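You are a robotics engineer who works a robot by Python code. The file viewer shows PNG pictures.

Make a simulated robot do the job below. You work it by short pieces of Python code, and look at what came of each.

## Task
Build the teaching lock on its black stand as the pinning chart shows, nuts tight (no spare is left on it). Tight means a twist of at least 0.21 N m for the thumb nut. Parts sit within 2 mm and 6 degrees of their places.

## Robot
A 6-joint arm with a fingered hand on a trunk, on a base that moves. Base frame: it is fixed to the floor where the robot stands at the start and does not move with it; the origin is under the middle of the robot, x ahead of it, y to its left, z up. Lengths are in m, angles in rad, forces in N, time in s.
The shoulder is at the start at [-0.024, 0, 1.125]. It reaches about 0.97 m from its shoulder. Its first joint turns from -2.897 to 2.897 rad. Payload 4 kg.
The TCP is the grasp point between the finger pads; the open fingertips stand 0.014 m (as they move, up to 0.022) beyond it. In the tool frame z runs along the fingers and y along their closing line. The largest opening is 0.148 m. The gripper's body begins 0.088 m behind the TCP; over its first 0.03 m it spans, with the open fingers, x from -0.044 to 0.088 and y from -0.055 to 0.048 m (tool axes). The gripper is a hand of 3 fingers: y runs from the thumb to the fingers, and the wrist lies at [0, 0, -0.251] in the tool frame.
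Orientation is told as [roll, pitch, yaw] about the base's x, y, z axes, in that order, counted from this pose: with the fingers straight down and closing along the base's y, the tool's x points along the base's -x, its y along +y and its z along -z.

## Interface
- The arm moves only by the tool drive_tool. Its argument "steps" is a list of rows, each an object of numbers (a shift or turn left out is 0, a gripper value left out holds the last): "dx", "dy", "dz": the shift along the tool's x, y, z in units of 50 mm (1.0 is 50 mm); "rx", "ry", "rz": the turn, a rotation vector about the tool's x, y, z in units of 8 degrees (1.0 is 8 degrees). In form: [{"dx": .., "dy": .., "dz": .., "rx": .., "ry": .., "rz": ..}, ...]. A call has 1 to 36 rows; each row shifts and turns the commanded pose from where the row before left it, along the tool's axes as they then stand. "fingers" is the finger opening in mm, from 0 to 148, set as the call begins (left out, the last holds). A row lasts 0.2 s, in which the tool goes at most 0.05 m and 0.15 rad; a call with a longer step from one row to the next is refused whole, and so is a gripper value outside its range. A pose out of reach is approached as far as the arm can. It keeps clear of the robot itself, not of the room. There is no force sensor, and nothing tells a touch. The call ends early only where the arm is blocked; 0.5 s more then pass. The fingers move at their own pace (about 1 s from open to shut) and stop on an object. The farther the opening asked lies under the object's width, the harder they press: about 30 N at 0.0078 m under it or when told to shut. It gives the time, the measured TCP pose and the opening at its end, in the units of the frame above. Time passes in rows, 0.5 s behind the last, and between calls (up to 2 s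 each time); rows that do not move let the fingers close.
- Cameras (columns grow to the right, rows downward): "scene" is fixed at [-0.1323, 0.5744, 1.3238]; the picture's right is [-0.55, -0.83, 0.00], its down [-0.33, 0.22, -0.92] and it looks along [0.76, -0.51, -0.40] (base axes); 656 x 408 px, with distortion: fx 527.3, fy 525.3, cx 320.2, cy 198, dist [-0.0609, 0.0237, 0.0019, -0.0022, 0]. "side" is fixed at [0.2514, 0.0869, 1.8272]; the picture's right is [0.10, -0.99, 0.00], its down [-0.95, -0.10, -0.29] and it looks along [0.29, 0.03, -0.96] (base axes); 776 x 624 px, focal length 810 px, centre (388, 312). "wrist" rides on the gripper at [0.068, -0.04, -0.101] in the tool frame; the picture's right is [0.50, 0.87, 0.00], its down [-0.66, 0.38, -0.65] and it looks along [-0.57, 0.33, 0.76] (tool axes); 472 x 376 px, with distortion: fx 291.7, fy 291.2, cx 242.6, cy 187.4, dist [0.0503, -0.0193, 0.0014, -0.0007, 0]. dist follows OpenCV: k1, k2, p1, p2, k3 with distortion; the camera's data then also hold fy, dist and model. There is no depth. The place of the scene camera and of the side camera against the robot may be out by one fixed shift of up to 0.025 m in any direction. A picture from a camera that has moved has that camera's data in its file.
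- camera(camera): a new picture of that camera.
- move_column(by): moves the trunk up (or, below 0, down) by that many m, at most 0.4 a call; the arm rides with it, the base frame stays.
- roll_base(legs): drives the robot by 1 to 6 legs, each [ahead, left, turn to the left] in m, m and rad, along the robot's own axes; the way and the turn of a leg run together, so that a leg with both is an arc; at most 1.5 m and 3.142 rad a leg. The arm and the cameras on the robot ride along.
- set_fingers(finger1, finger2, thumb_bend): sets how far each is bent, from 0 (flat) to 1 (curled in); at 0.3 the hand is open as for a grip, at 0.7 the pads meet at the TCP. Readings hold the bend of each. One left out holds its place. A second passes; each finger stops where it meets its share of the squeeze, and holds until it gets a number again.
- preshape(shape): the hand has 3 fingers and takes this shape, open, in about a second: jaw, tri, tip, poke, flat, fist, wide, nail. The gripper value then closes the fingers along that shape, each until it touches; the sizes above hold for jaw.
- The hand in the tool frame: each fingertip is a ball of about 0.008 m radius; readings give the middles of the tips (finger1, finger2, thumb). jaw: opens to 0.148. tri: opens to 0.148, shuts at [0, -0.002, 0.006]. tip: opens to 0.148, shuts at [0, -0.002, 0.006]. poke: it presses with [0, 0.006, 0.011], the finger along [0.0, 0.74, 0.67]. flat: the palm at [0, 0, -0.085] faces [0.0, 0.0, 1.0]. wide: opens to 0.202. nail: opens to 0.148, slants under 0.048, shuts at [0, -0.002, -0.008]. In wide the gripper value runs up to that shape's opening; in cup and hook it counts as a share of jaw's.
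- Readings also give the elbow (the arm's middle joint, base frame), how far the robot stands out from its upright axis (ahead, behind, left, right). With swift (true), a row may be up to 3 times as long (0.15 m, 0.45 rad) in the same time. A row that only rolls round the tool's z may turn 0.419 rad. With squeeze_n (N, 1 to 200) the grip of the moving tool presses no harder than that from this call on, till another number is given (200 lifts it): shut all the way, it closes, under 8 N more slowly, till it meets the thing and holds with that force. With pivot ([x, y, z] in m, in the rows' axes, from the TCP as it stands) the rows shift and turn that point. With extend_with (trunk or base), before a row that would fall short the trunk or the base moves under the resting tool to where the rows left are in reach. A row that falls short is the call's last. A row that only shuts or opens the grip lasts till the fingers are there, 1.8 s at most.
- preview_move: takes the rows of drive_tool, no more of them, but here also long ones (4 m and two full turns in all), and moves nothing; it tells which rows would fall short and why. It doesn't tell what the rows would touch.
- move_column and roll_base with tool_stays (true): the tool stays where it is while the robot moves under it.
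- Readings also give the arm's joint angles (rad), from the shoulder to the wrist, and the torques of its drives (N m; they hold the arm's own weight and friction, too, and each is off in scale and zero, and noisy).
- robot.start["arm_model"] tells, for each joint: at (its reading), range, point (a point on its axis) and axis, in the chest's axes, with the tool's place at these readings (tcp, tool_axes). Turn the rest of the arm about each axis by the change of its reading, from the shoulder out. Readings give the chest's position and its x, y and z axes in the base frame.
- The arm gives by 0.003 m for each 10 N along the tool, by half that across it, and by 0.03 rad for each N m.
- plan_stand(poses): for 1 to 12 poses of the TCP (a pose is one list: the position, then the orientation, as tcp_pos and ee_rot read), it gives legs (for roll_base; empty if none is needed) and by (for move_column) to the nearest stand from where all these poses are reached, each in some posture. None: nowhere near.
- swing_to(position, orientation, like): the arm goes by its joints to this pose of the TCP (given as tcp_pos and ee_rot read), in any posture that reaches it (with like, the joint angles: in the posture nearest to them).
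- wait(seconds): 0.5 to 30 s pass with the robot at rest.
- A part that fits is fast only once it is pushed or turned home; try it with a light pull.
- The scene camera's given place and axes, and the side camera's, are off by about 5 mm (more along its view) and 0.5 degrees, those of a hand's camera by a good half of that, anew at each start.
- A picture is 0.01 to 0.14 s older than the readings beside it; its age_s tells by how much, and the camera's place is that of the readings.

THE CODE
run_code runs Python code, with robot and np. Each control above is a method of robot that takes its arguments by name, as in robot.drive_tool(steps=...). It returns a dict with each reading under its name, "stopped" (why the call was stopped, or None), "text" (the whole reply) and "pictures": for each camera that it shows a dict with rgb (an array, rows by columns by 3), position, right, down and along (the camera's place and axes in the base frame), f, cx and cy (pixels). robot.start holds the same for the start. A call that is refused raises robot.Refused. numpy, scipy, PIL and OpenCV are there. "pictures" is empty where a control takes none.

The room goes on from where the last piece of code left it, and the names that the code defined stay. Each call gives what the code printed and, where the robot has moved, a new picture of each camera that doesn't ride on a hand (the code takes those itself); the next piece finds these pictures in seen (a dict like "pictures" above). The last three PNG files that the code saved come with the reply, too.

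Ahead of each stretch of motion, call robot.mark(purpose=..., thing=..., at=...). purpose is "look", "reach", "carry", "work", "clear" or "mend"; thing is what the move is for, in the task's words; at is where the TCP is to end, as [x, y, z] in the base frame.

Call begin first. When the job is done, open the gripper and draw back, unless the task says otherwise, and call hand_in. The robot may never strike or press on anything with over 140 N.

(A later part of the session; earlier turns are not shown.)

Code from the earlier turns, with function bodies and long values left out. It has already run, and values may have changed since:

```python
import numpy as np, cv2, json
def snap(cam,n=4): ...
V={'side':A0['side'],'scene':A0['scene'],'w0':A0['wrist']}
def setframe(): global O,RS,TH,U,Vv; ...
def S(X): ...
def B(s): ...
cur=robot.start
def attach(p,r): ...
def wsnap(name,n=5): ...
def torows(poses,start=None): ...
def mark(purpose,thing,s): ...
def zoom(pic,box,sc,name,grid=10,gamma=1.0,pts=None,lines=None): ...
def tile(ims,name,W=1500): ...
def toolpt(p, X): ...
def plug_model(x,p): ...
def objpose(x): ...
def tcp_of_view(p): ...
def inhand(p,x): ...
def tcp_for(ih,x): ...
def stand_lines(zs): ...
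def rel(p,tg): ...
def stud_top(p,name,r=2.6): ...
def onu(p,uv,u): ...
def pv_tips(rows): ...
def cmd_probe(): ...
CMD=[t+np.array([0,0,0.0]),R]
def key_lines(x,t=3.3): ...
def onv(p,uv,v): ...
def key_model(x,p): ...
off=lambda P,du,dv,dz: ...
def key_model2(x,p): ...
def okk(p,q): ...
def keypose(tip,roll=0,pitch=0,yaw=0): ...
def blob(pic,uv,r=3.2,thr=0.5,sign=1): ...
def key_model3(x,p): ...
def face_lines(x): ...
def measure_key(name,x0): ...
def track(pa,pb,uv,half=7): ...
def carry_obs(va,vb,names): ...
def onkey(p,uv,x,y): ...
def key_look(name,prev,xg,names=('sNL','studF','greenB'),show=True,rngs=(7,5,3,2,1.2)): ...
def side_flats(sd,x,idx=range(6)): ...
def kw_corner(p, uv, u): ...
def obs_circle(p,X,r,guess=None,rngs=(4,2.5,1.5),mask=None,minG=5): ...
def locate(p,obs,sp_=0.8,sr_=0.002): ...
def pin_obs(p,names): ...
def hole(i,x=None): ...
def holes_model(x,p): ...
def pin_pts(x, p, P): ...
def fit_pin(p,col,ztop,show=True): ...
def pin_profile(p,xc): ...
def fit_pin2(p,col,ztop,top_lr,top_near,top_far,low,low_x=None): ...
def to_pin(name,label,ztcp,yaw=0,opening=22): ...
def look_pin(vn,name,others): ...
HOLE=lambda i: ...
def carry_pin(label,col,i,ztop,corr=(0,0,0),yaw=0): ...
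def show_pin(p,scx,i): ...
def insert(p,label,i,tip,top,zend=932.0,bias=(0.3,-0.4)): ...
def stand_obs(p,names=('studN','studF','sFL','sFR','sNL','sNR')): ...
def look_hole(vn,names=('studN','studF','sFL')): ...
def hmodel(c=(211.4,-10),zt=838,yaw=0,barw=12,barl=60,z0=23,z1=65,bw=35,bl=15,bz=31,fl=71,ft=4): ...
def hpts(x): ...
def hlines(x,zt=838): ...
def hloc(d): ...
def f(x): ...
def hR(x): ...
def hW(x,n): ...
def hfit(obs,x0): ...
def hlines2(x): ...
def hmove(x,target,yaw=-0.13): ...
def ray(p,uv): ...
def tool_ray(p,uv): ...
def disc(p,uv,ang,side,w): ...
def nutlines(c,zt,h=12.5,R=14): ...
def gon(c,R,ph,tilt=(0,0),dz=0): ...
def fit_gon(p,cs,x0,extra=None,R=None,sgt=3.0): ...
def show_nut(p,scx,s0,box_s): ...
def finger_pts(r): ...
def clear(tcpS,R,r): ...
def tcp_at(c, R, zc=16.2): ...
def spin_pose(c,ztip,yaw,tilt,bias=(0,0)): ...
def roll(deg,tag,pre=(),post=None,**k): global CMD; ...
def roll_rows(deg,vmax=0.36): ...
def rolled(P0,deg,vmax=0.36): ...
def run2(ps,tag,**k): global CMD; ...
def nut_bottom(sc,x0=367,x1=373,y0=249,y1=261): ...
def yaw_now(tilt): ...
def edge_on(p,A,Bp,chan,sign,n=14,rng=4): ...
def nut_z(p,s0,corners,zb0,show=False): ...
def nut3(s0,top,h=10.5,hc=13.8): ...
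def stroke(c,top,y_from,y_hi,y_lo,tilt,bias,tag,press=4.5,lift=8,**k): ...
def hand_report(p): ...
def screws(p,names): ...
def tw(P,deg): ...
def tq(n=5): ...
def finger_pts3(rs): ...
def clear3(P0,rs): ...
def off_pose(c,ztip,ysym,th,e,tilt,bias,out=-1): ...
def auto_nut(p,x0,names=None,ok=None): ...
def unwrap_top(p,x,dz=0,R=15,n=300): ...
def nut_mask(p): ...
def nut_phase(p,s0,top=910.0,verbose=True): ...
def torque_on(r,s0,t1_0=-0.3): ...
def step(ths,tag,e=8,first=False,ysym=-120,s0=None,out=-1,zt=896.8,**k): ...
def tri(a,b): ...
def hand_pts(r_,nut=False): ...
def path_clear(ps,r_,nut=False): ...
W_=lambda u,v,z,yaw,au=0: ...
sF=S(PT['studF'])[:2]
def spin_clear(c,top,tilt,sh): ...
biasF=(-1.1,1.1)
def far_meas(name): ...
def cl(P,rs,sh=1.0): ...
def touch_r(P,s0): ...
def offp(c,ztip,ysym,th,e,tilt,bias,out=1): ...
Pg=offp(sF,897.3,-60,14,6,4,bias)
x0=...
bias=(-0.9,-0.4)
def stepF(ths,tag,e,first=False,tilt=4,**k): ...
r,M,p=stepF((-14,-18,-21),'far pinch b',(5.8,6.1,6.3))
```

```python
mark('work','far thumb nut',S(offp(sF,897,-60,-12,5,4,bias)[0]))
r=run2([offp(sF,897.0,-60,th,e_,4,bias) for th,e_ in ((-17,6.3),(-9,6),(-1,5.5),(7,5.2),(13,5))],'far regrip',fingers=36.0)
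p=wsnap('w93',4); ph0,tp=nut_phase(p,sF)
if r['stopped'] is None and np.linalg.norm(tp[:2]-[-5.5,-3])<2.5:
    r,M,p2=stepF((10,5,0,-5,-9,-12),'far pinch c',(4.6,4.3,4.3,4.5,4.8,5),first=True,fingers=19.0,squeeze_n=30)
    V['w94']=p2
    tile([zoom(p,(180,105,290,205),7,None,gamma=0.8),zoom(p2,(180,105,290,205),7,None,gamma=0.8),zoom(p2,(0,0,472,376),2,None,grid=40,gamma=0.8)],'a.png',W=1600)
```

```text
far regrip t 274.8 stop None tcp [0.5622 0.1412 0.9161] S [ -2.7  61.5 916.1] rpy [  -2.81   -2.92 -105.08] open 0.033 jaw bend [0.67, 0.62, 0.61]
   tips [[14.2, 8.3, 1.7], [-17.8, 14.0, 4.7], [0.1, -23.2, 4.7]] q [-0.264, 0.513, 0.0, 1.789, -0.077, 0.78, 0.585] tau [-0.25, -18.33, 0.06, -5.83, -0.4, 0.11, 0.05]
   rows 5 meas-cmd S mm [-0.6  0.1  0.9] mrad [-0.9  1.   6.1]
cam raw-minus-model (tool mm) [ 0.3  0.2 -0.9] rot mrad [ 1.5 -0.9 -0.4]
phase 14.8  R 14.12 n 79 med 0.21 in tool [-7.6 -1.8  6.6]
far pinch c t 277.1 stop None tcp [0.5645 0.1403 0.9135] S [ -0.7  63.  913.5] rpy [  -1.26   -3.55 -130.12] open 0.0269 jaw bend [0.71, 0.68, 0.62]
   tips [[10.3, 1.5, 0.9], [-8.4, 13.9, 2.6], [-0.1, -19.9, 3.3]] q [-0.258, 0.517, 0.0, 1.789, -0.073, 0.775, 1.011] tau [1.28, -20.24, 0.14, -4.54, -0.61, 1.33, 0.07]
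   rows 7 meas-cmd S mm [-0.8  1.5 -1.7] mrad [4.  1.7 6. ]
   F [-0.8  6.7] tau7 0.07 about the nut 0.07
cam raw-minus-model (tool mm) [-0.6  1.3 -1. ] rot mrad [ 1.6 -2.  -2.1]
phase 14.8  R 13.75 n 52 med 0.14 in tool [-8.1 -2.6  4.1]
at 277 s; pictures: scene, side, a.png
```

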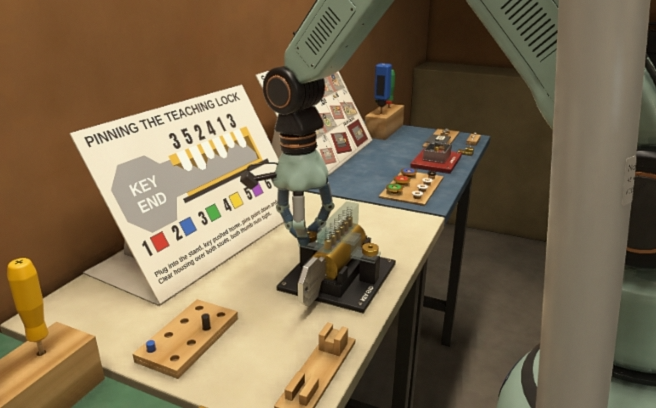

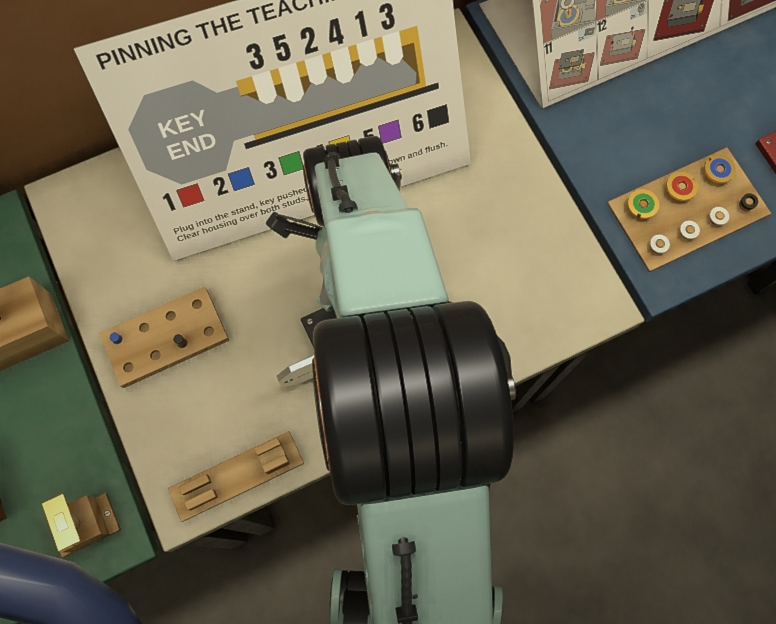

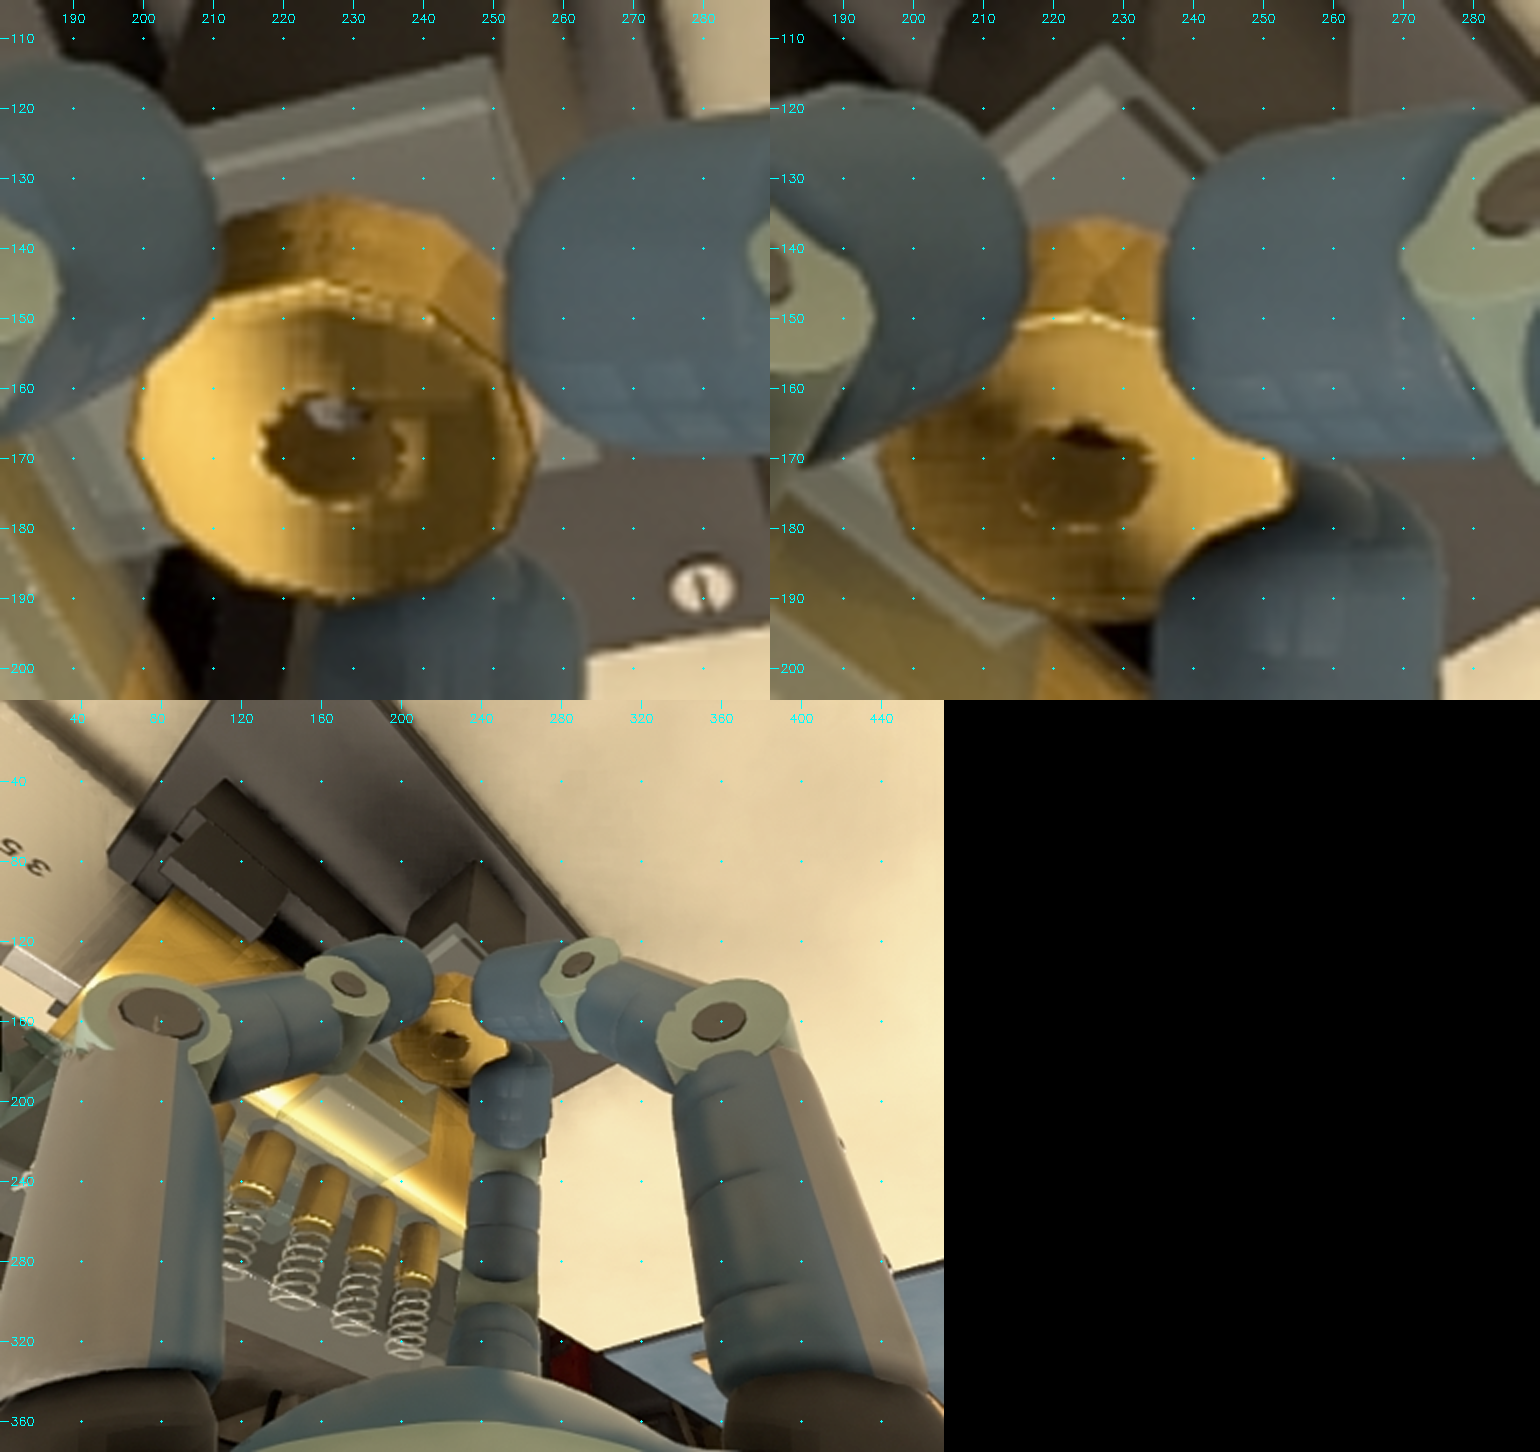

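```python
mark('mend','far thumb nut',S(offp(sF,897,-60,9,2.8,4,bias)[0]))
r=run2([(CMD[0].copy(),CMD[1].copy())]+[offp(sF,897.0,-60,th,e_,4,bias) for th,e_ in ((-8,4.5),(-1,3.6),(6,3),(9,2.8))],'far regrip 2',fingers=42.0)
p=wsnap('w95',4); ph0,tp=nut_phase(p,sF,910); nut_phase(p,sF,911.5)
P=offp(sF,897,-60,9,2.8,4,(0,0)); print('planned',(B((sF[0],sF[1],910))-P[0])@P[1]*1000)
show_nut(p,snap('scene'),sF,(280,195,340,260))
```

```text
far regrip 2 t 279.1 stop None tcp [0.5608 0.1366 0.9153] S [  0.5  57.9 915.3] rpy [  -2.52   -3.04 -109.21] open 0.043 jaw bend [0.58, 0.59, 0.58]
   tips [[26.1, 14.2, 6.1], [-26.1, 14.5, 6.1], [-0.3, -28.9, 5.9]] q [-0.26, 0.508, 0.0, 1.798, -0.077, 0.777, 0.653] tau [-1.13, -17.78, 0.26, -5.59, 0.0, 0.18, -0.03]
   rows 5 meas-cmd S mm [ 1.9 -1.4  0.1] mrad [0.9 0.8 4. ]
cam raw-minus-model (tool mm) [ 0.9 -1.3 -1.2] rot mrad [ 1.  -2.3 -1.8]
phase 15.7  R 14.04 n 113 med 0.26 in tool [-4.  -1.1  5.6]
phase 14.4  R 13.82 n 115 med 0.29 in tool [-3.  -1.6  4. ]
planned [-3.1244 -1.9664  5.4246]
at 279 s; pictures: scene, side, a.png
```

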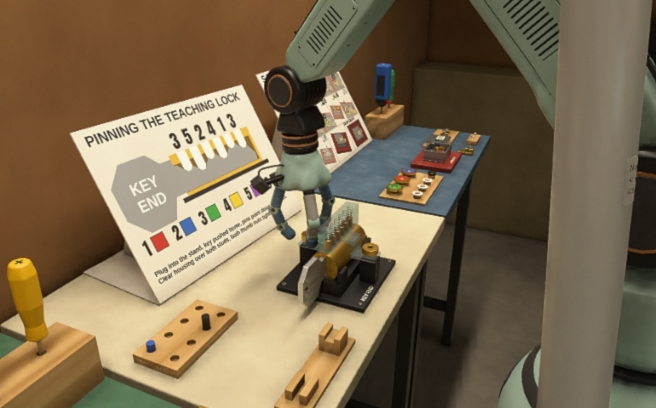

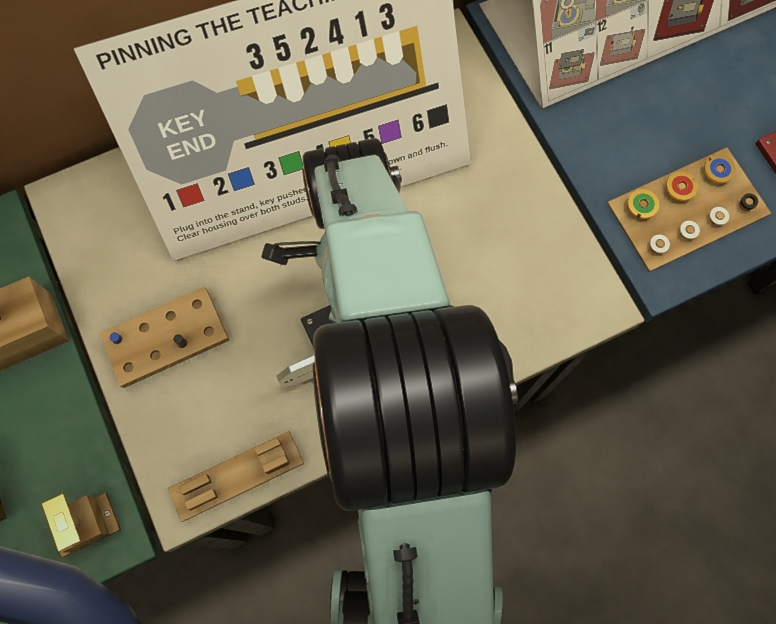

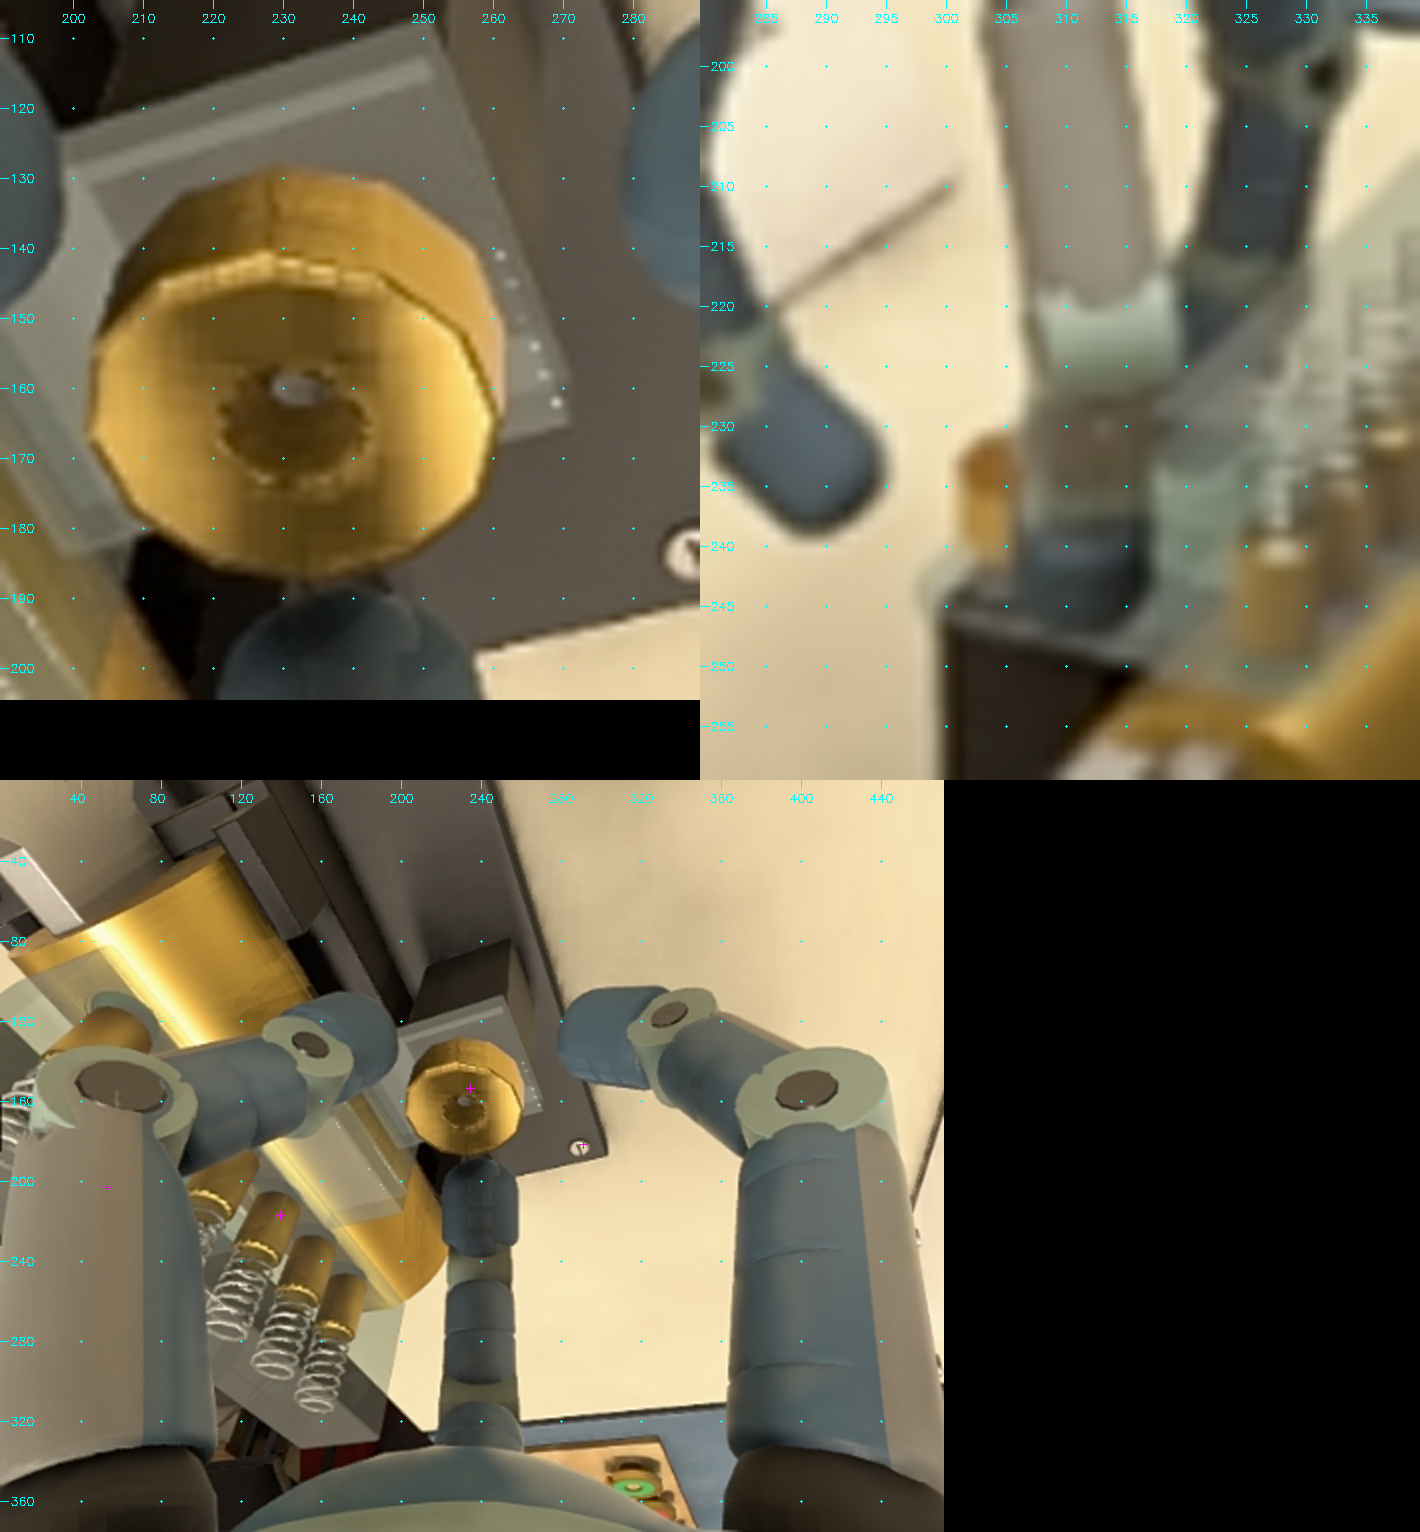

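```python
mark('work','far thumb nut',S(offp(sF,897,-60,-13,2.3,4,bias)[0]))
r,M,p=stepF((6,1,-4,-9,-13),'far firm a',(2.6,2.4,2.3,2.3,2.3),first=True,fingers=18.0,squeeze_n=30)
V['w96']=p
show_nut(p,snap('scene'),sF,(280,195,340,260))
```

```text
far firm a t 281.2 stop None tcp [0.5633 0.1374 0.9138] S [  1.2  60.5 913.8] rpy [  -1.55   -3.61 -130.98] open 0.0281 jaw bend [0.7, 0.67, 0.62]
   tips [[13.4, 2.4, 2.1], [-9.7, 13.1, 2.9], [-0.5, -19.2, 3.7]] q [-0.255, 0.511, 0.0, 1.798, -0.068, 0.771, 1.021] tau [0.92, -19.27, 0.19, -3.84, -0.21, 1.48, 0.14]
   rows 6 meas-cmd S mm [ 1.5  1.6 -1.4] mrad [1.6 7.4 8.1]
   F [0.2 6.8] tau7 0.14 about the nut 0.15
cam raw-minus-model (tool mm) [-0.7 -2.  -0.7] rot mrad [ 0.  -0.8  0.6]
phase 14.4  R 14.00 n 57 med 0.28 in tool [-5.7 -1.2  4.2]
at 281 s; pictures: scene, side, a.png
```

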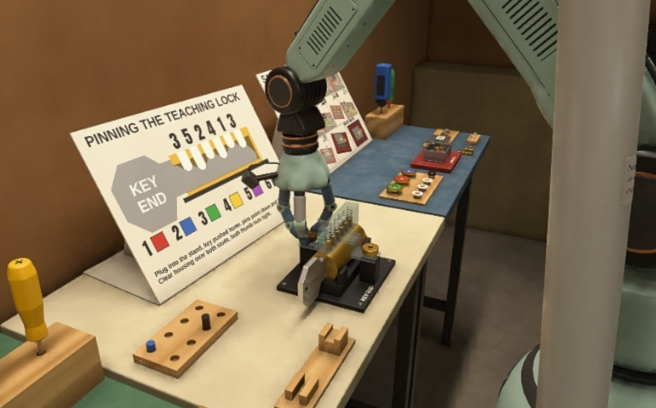

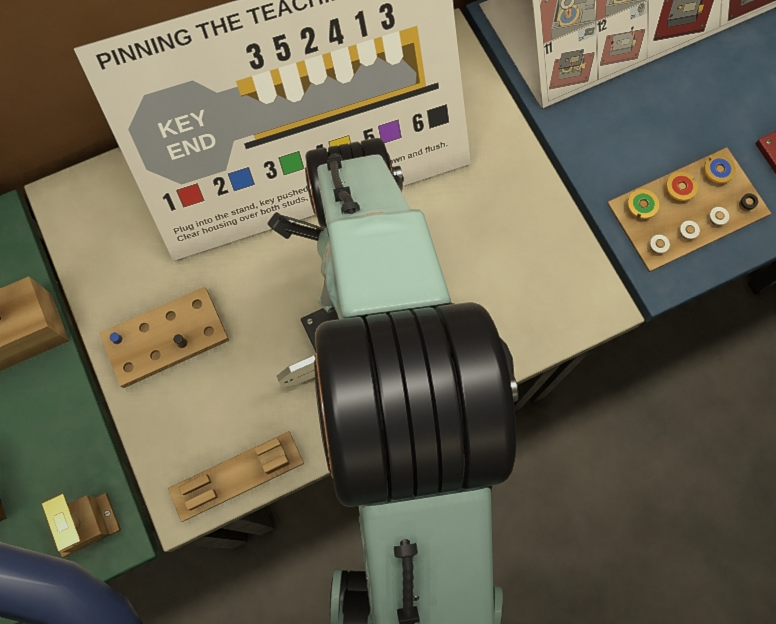

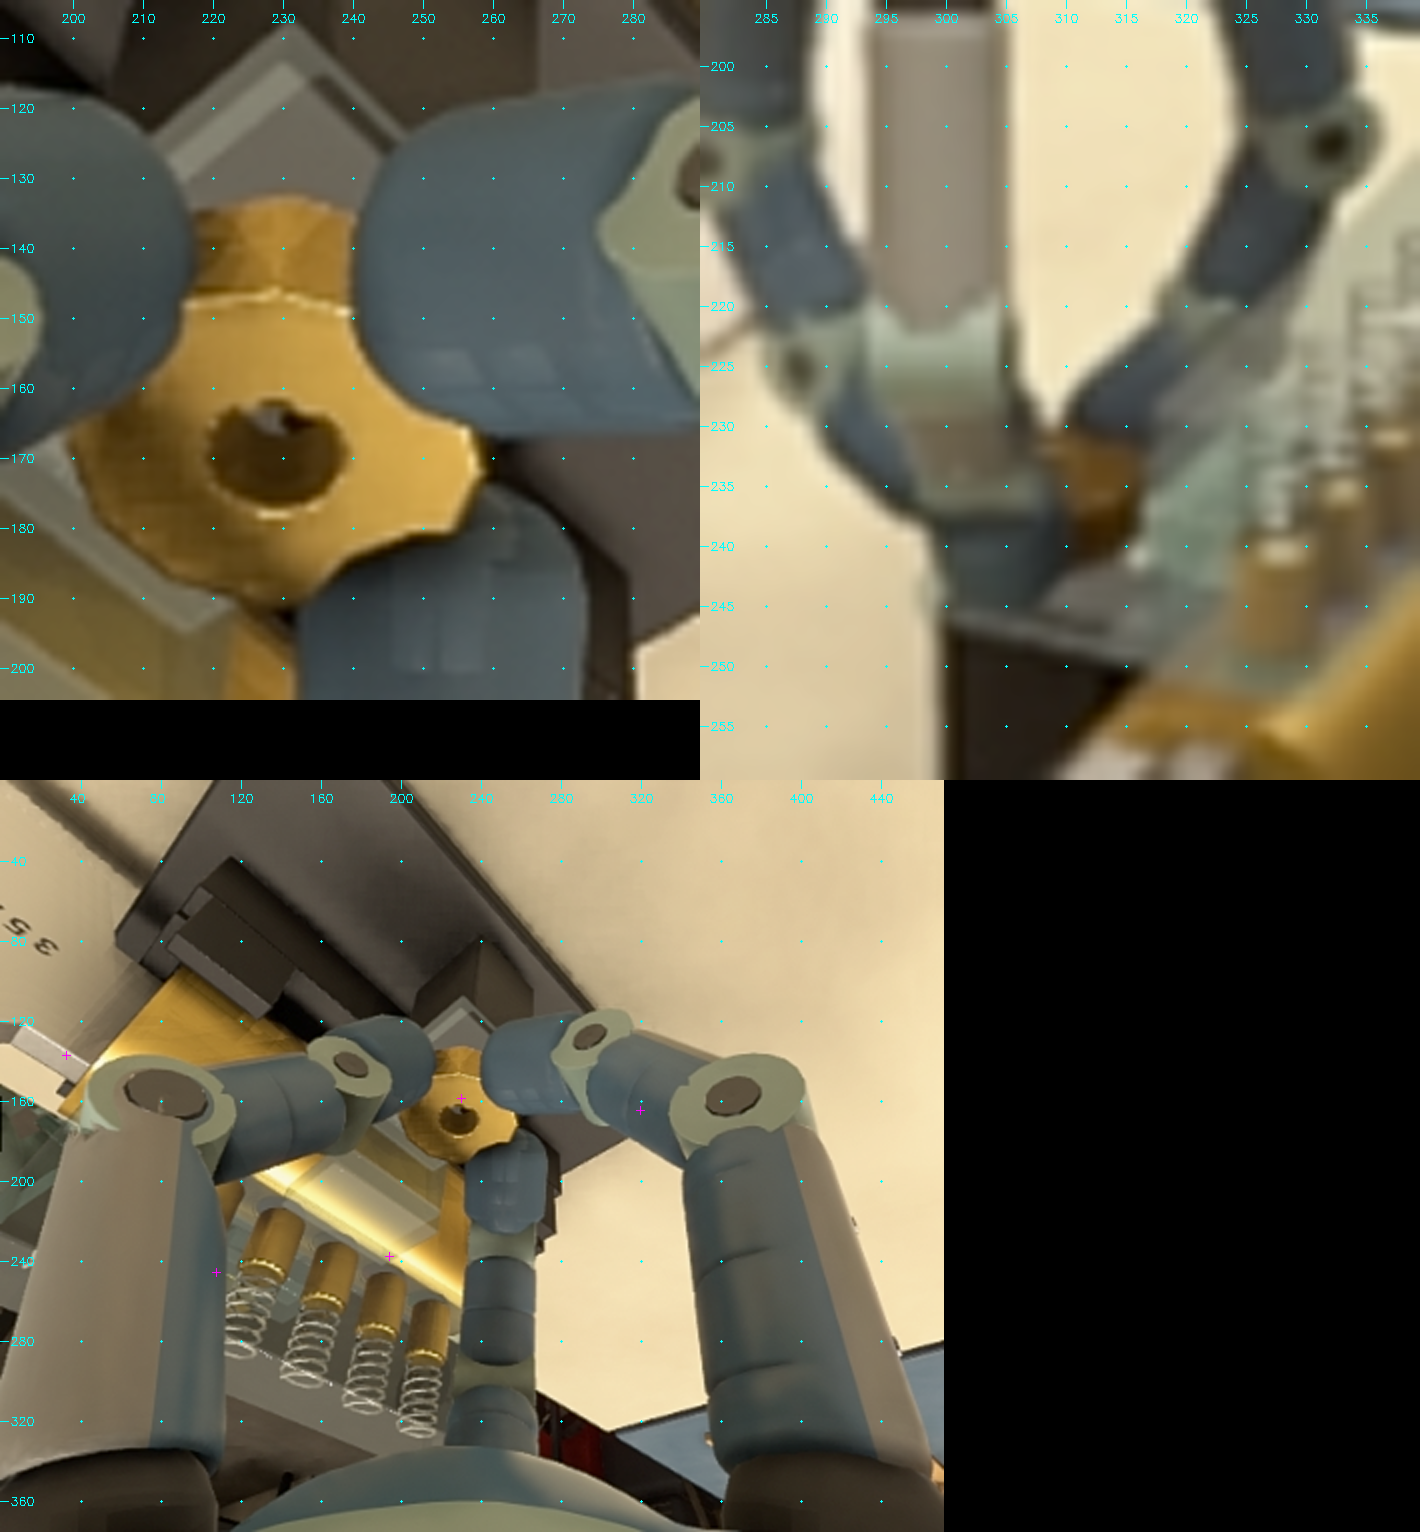

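```python
def nutclear(P0,rs):
    P,rad,nm=finger_pts3(rs); X=P@(RS.T@P0[1]).T+S(P0[0])
    dr=np.maximum(0,np.linalg.norm(X[:,:2]-sF,axis=1)-13.75); dz=np.maximum(0,X[:,2]-910.3)
    return round(float((np.hypot(dr,dz)-rad).min()),1)
def build(b):
    A=[offp(sF,z,-60,th,e,4,b) for z,th,e in ((899,-9,3.5),(908,-2,4),(916,5,7),(919,10,16))]
    A+=rolled(A[-1],-116,0.415)
    A+=[offp(sF,z,60,th,e,4,b) for z,th,e in ((917,9,8),(910,12,5.3),(902,13,5.3),(897,13,5.3))]
    return A
A=build((0,0))
for i,P in enumerate(A): print(i,np.round(S(P[0]),1),cl(P,(27,)*3),nutclear(P,(27,)*3))
for th,e in ((13,5.3),(0,5),(-13,5),(-15,5.5)):
    P=offp(sF,897,60,th,e,4,(0,0)); print(th,e,cl(P,touch_r(P,sF)))
print(robot.preview_move(steps=torows(build(bias)))['text'][:200])
```

```text
0 [  0.6  60.5 917.2] {'bridge': (2.1, 'f2dist'), 'bar': (6.5, 'f2kn'), 'flange': (6.2, 'f2dist')} 3.4
1 [  0.1  61.  926.2] {'bridge': (5.6, 'f2dist'), 'bar': (15.1, 'f2mid'), 'flange': (15.0, 'f2dist')} 5.1
2 [ -0.6  64.  934.2] {'bridge': (7.6, 'thdist'), 'bar': (18.8, 'thmid'), 'flange': (22.7, 'thdist')} 9.8
3 [ -2.8  72.8 937.2] {'bridge': (14.8, 'thdist'), 'bar': (25.1, 'thmid'), 'flange': (25.1, 'f2dist')} 12.0
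4 [ -2.8  72.8 937.2] {'bridge': (10.5, 'thdist'), 'bar': (19.3, 'thmid'), 'flange': (25.1, 'f2dist')} 11.2
5 [ -2.8  72.8 937.2] {'bridge': (6.0, 'thdist'), 'bar': (12.1, 'thmid'), 'flange': (25.3, 'f2dist')} 10.5
6 [ -2.8  72.8 937.2] {'bridge': (5.5, 'thdist'), 'bar': (11.2, 'thmid'), 'flange': (25.6, 'thdist')} 10.5
7 [ -2.8  72.8 937.2] {'bridge': (8.4, 'thdist'), 'bar': (16.4, 'thmid'), 'flange': (25.4, 'thdist')} 10.3
8 [ -2.8  72.8 937.2] {'bridge': (15.3, 'thdist'), 'bar': (27.7, 'thmid'), 'flange': (25.1, 'thdist')} 10.6
9 [ -2.8  72.8 937.2] {'bridge': (16.5, 'f1dist'), 'bar': (25.3, 'f1mid'), 'flange': (25.1, 'thdist')} 11.5
10 [ -1.2  64.9 935.2] {'bridge': (7.2, 'f1dist'), 'bar': (15.3, 'f1mid'), 'flange': (23.5, 'thdist')} 10.5
11 [ -1.1  62.2 928.2] {'bridge': (2.3, 'f1dist'), 'bar': (9.9, 'f1mid'), 'flange': (16.6, 'f1dist')} 5.7
12 [ -1.2  62.2 920.2] {'bridge': (1.8, 'f1dist'), 'bar': (6.7, 'f1kn'), 'flange': (8.9, 'f1dist')} 2.8
13 [ -1.2  62.2 915.2] {'bridge': (1.8, 'f1dist'), 'bar': (5.0, 'f1kn'), 'flange': (4.2, 'f1dist')} 2.7
13 5.3 {'bridge': (1.6, 'f1dist'), 'bar': (7.0, 'f1kn'), 'flange': (1.7, 'f2dist')}
0 5 {'bridge': (7.3, 'f1dist'), 'bar': (14.9, 'thkn'), 'flange': (1.9, 'f2dist')}
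-13 5 {'bridge': (1.5, 'thdist'), 'bar': (5.8, 'thkn'), 'flange': (1.7, 'f2dist')}
-15 5.5 {'bridge': (1.0, 'thdist'), 'bar': (5.0, 'thkn'), 'flange': (1.7, 'f2dist')}
every row is in reach
fingertips at the last pose, as now bent (base frame): [[0.55, 0.139, 0.914], [0.569, 0.156, 0.911], [0.568, 0.122, 0.912]]
at 281 s; pictures: scene, side
```

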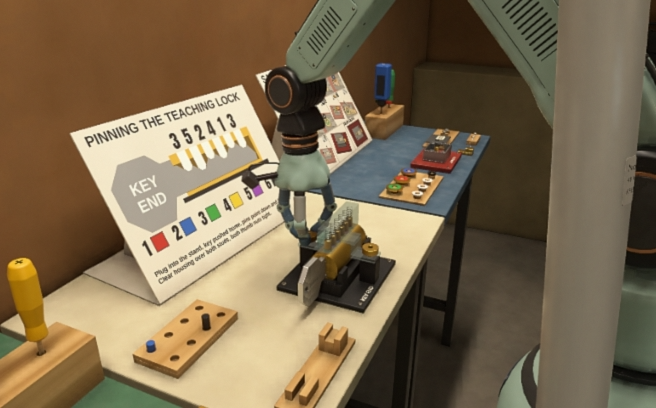

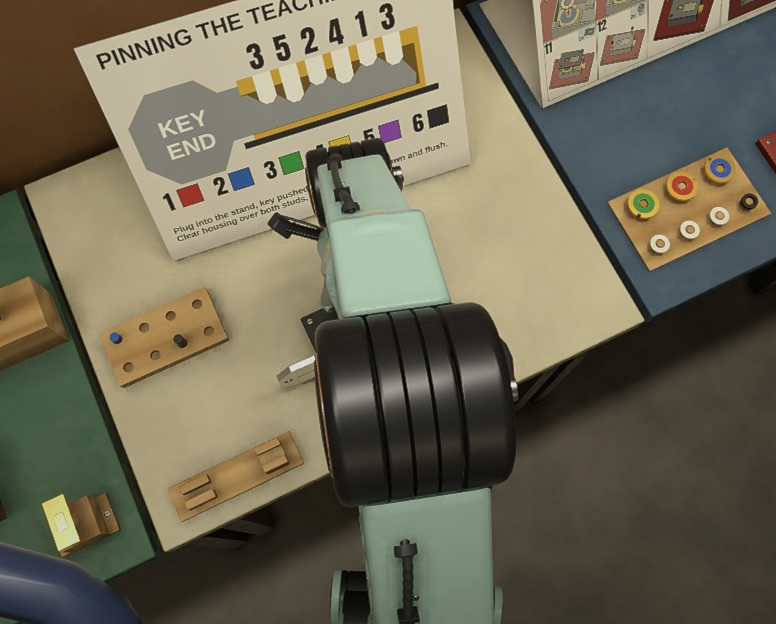

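```python
bias=(-1.1,0.2)
A=[(CMD[0].copy(),CMD[1].copy())]+build(bias)
mark('mend','far thumb nut',S(A[-1][0]))
r=run2(A,'far regrip 3',fingers=40.0)
p=wsnap('w97',4); ph0,tp=nut_phase(p,sF,910)
P=offp(sF,897,60,13,5.3,4,(0,0)); print('planned',(B((sF[0],sF[1],910))-P[0])@P[1]*1000)
show_nut(p,snap('scene'),sF,(280,195,340,260))
```

```text
far regrip 3 t 285.2 stop None tcp [0.5638 0.1395 0.914 ] S [ -0.4  62.  914. ] rpy [-1.09  3.9  14.67] open 0.0404 jaw bend [0.59, 0.59, 0.59]
   tips [[23.6, 13.2, 5.1], [-24.1, 14.0, 5.9], [0.2, -27.8, 6.0]] q [-0.262, 0.517, 0.0, 1.789, -0.075, 0.777, -1.51] tau [-0.48, -18.96, -0.15, -5.05, -0.12, 0.06, -0.04]
   rows 15 meas-cmd S mm [ 1.9 -0.4 -1.2] mrad [-0.8  1.7  3.6]
cam raw-minus-model (tool mm) [ 1.2  0.3 -1.1] rot mrad [-0.4 -1.2 -0.3]
phase 14.5  R 13.75 n 120 med 0.20 in tool [ 5.3 -1.8  4.4]
planned [ 5.4451 -2.9115  5.5919]
at 285 s; pictures: scene, side, a.png
```

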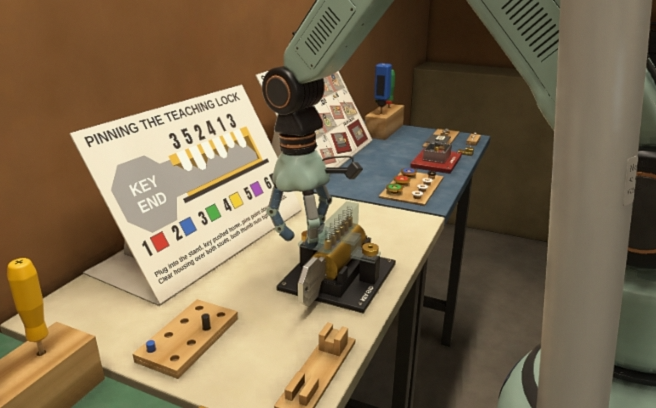

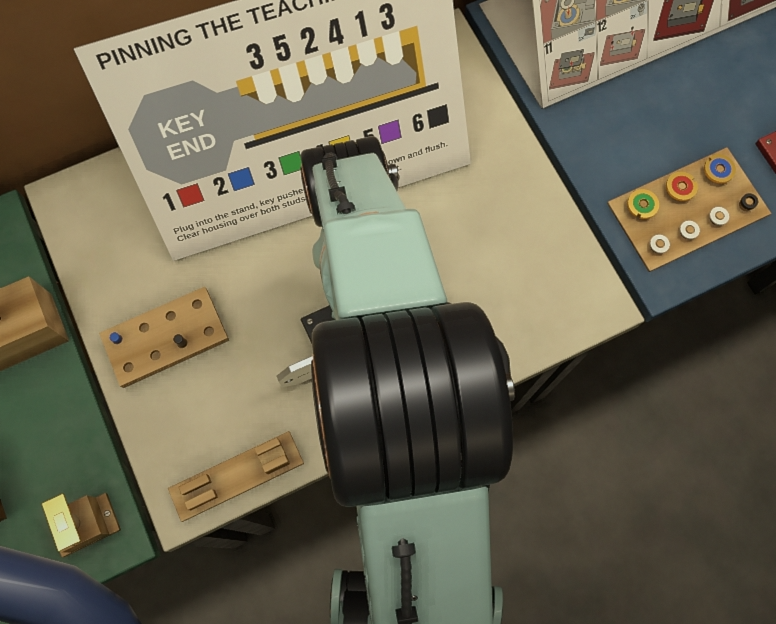

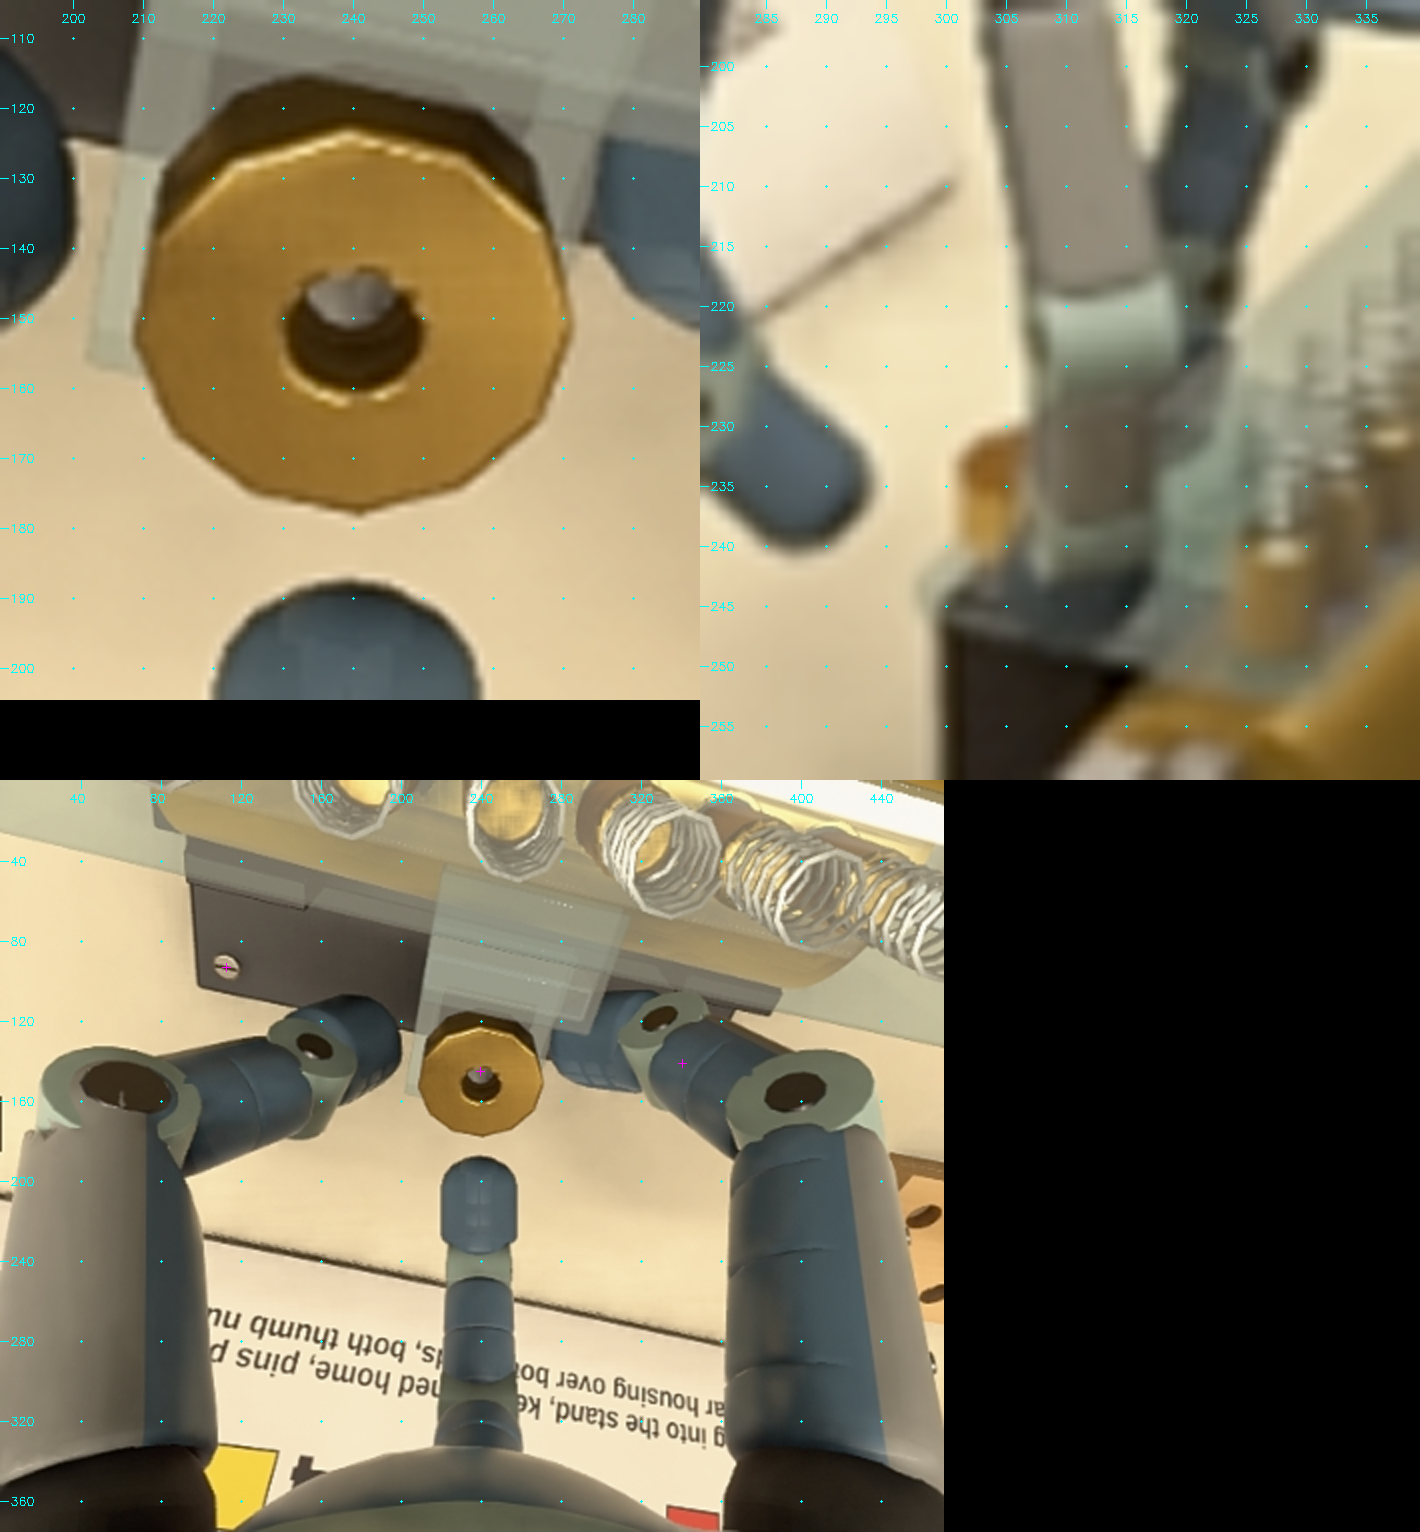

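```python
def stepG(ths,tag,es,first=False,tilt=4,**k):
    ps=([(CMD[0].copy(),CMD[1].copy())] if first else [])+[offp(sF,897.6,60,th,e_,tilt,bias) for th,e_ in zip(ths,es)]
    r=run2(ps,tag,**k); M=torque_on(r,sF,t1_0=-0.7); p=attach(snap('wrist',4),cur); nut_phase(p,sF); return r,M,p
mark('work','far thumb nut',S(offp(sF,897.6,60,-12,4,4,bias)[0]))
r,M,p=stepG((10,5,0,-5,-9),'far firm b',(4.4,3.7,3.4,3.4,3.6),first=True,fingers=18.0,squeeze_n=30)
V['w98']=p
show_nut(p,snap('scene'),sF,(280,195,340,260))
```

```text
far firm b t 287.7 stop None tcp [0.5673 0.1399 0.914 ] S [  1.1  65.2 914. ] rpy [-2.23  3.09 -6.7 ] open 0.0278 jaw bend [0.64, 0.71, 0.62]
   tips [[17.9, 11.5, 4.0], [-5.8, 6.6, 1.2], [0.0, -19.1, 3.7]] q [-0.257, 0.517, 0.0, 1.787, -0.072, 0.773, -1.145] tau [-0.43, -19.21, 0.15, -1.26, 0.35, 2.85, 0.34]
   rows 6 meas-cmd S mm [ 1.6  4.4 -1.8] mrad [ 3.3  3.7 14.9]
   F [ 5.5 10. ] tau7 0.34 about the nut 0.30
cam raw-minus-model (tool mm) [ 1.  -2.3  0. ] rot mrad [-1.2 -1.   0.1]
phase 8.0  R 13.77 n 65 med 0.23 in tool [ 6.9 -3.2  4.5]
at 288 s; pictures: scene, side, a.png
```

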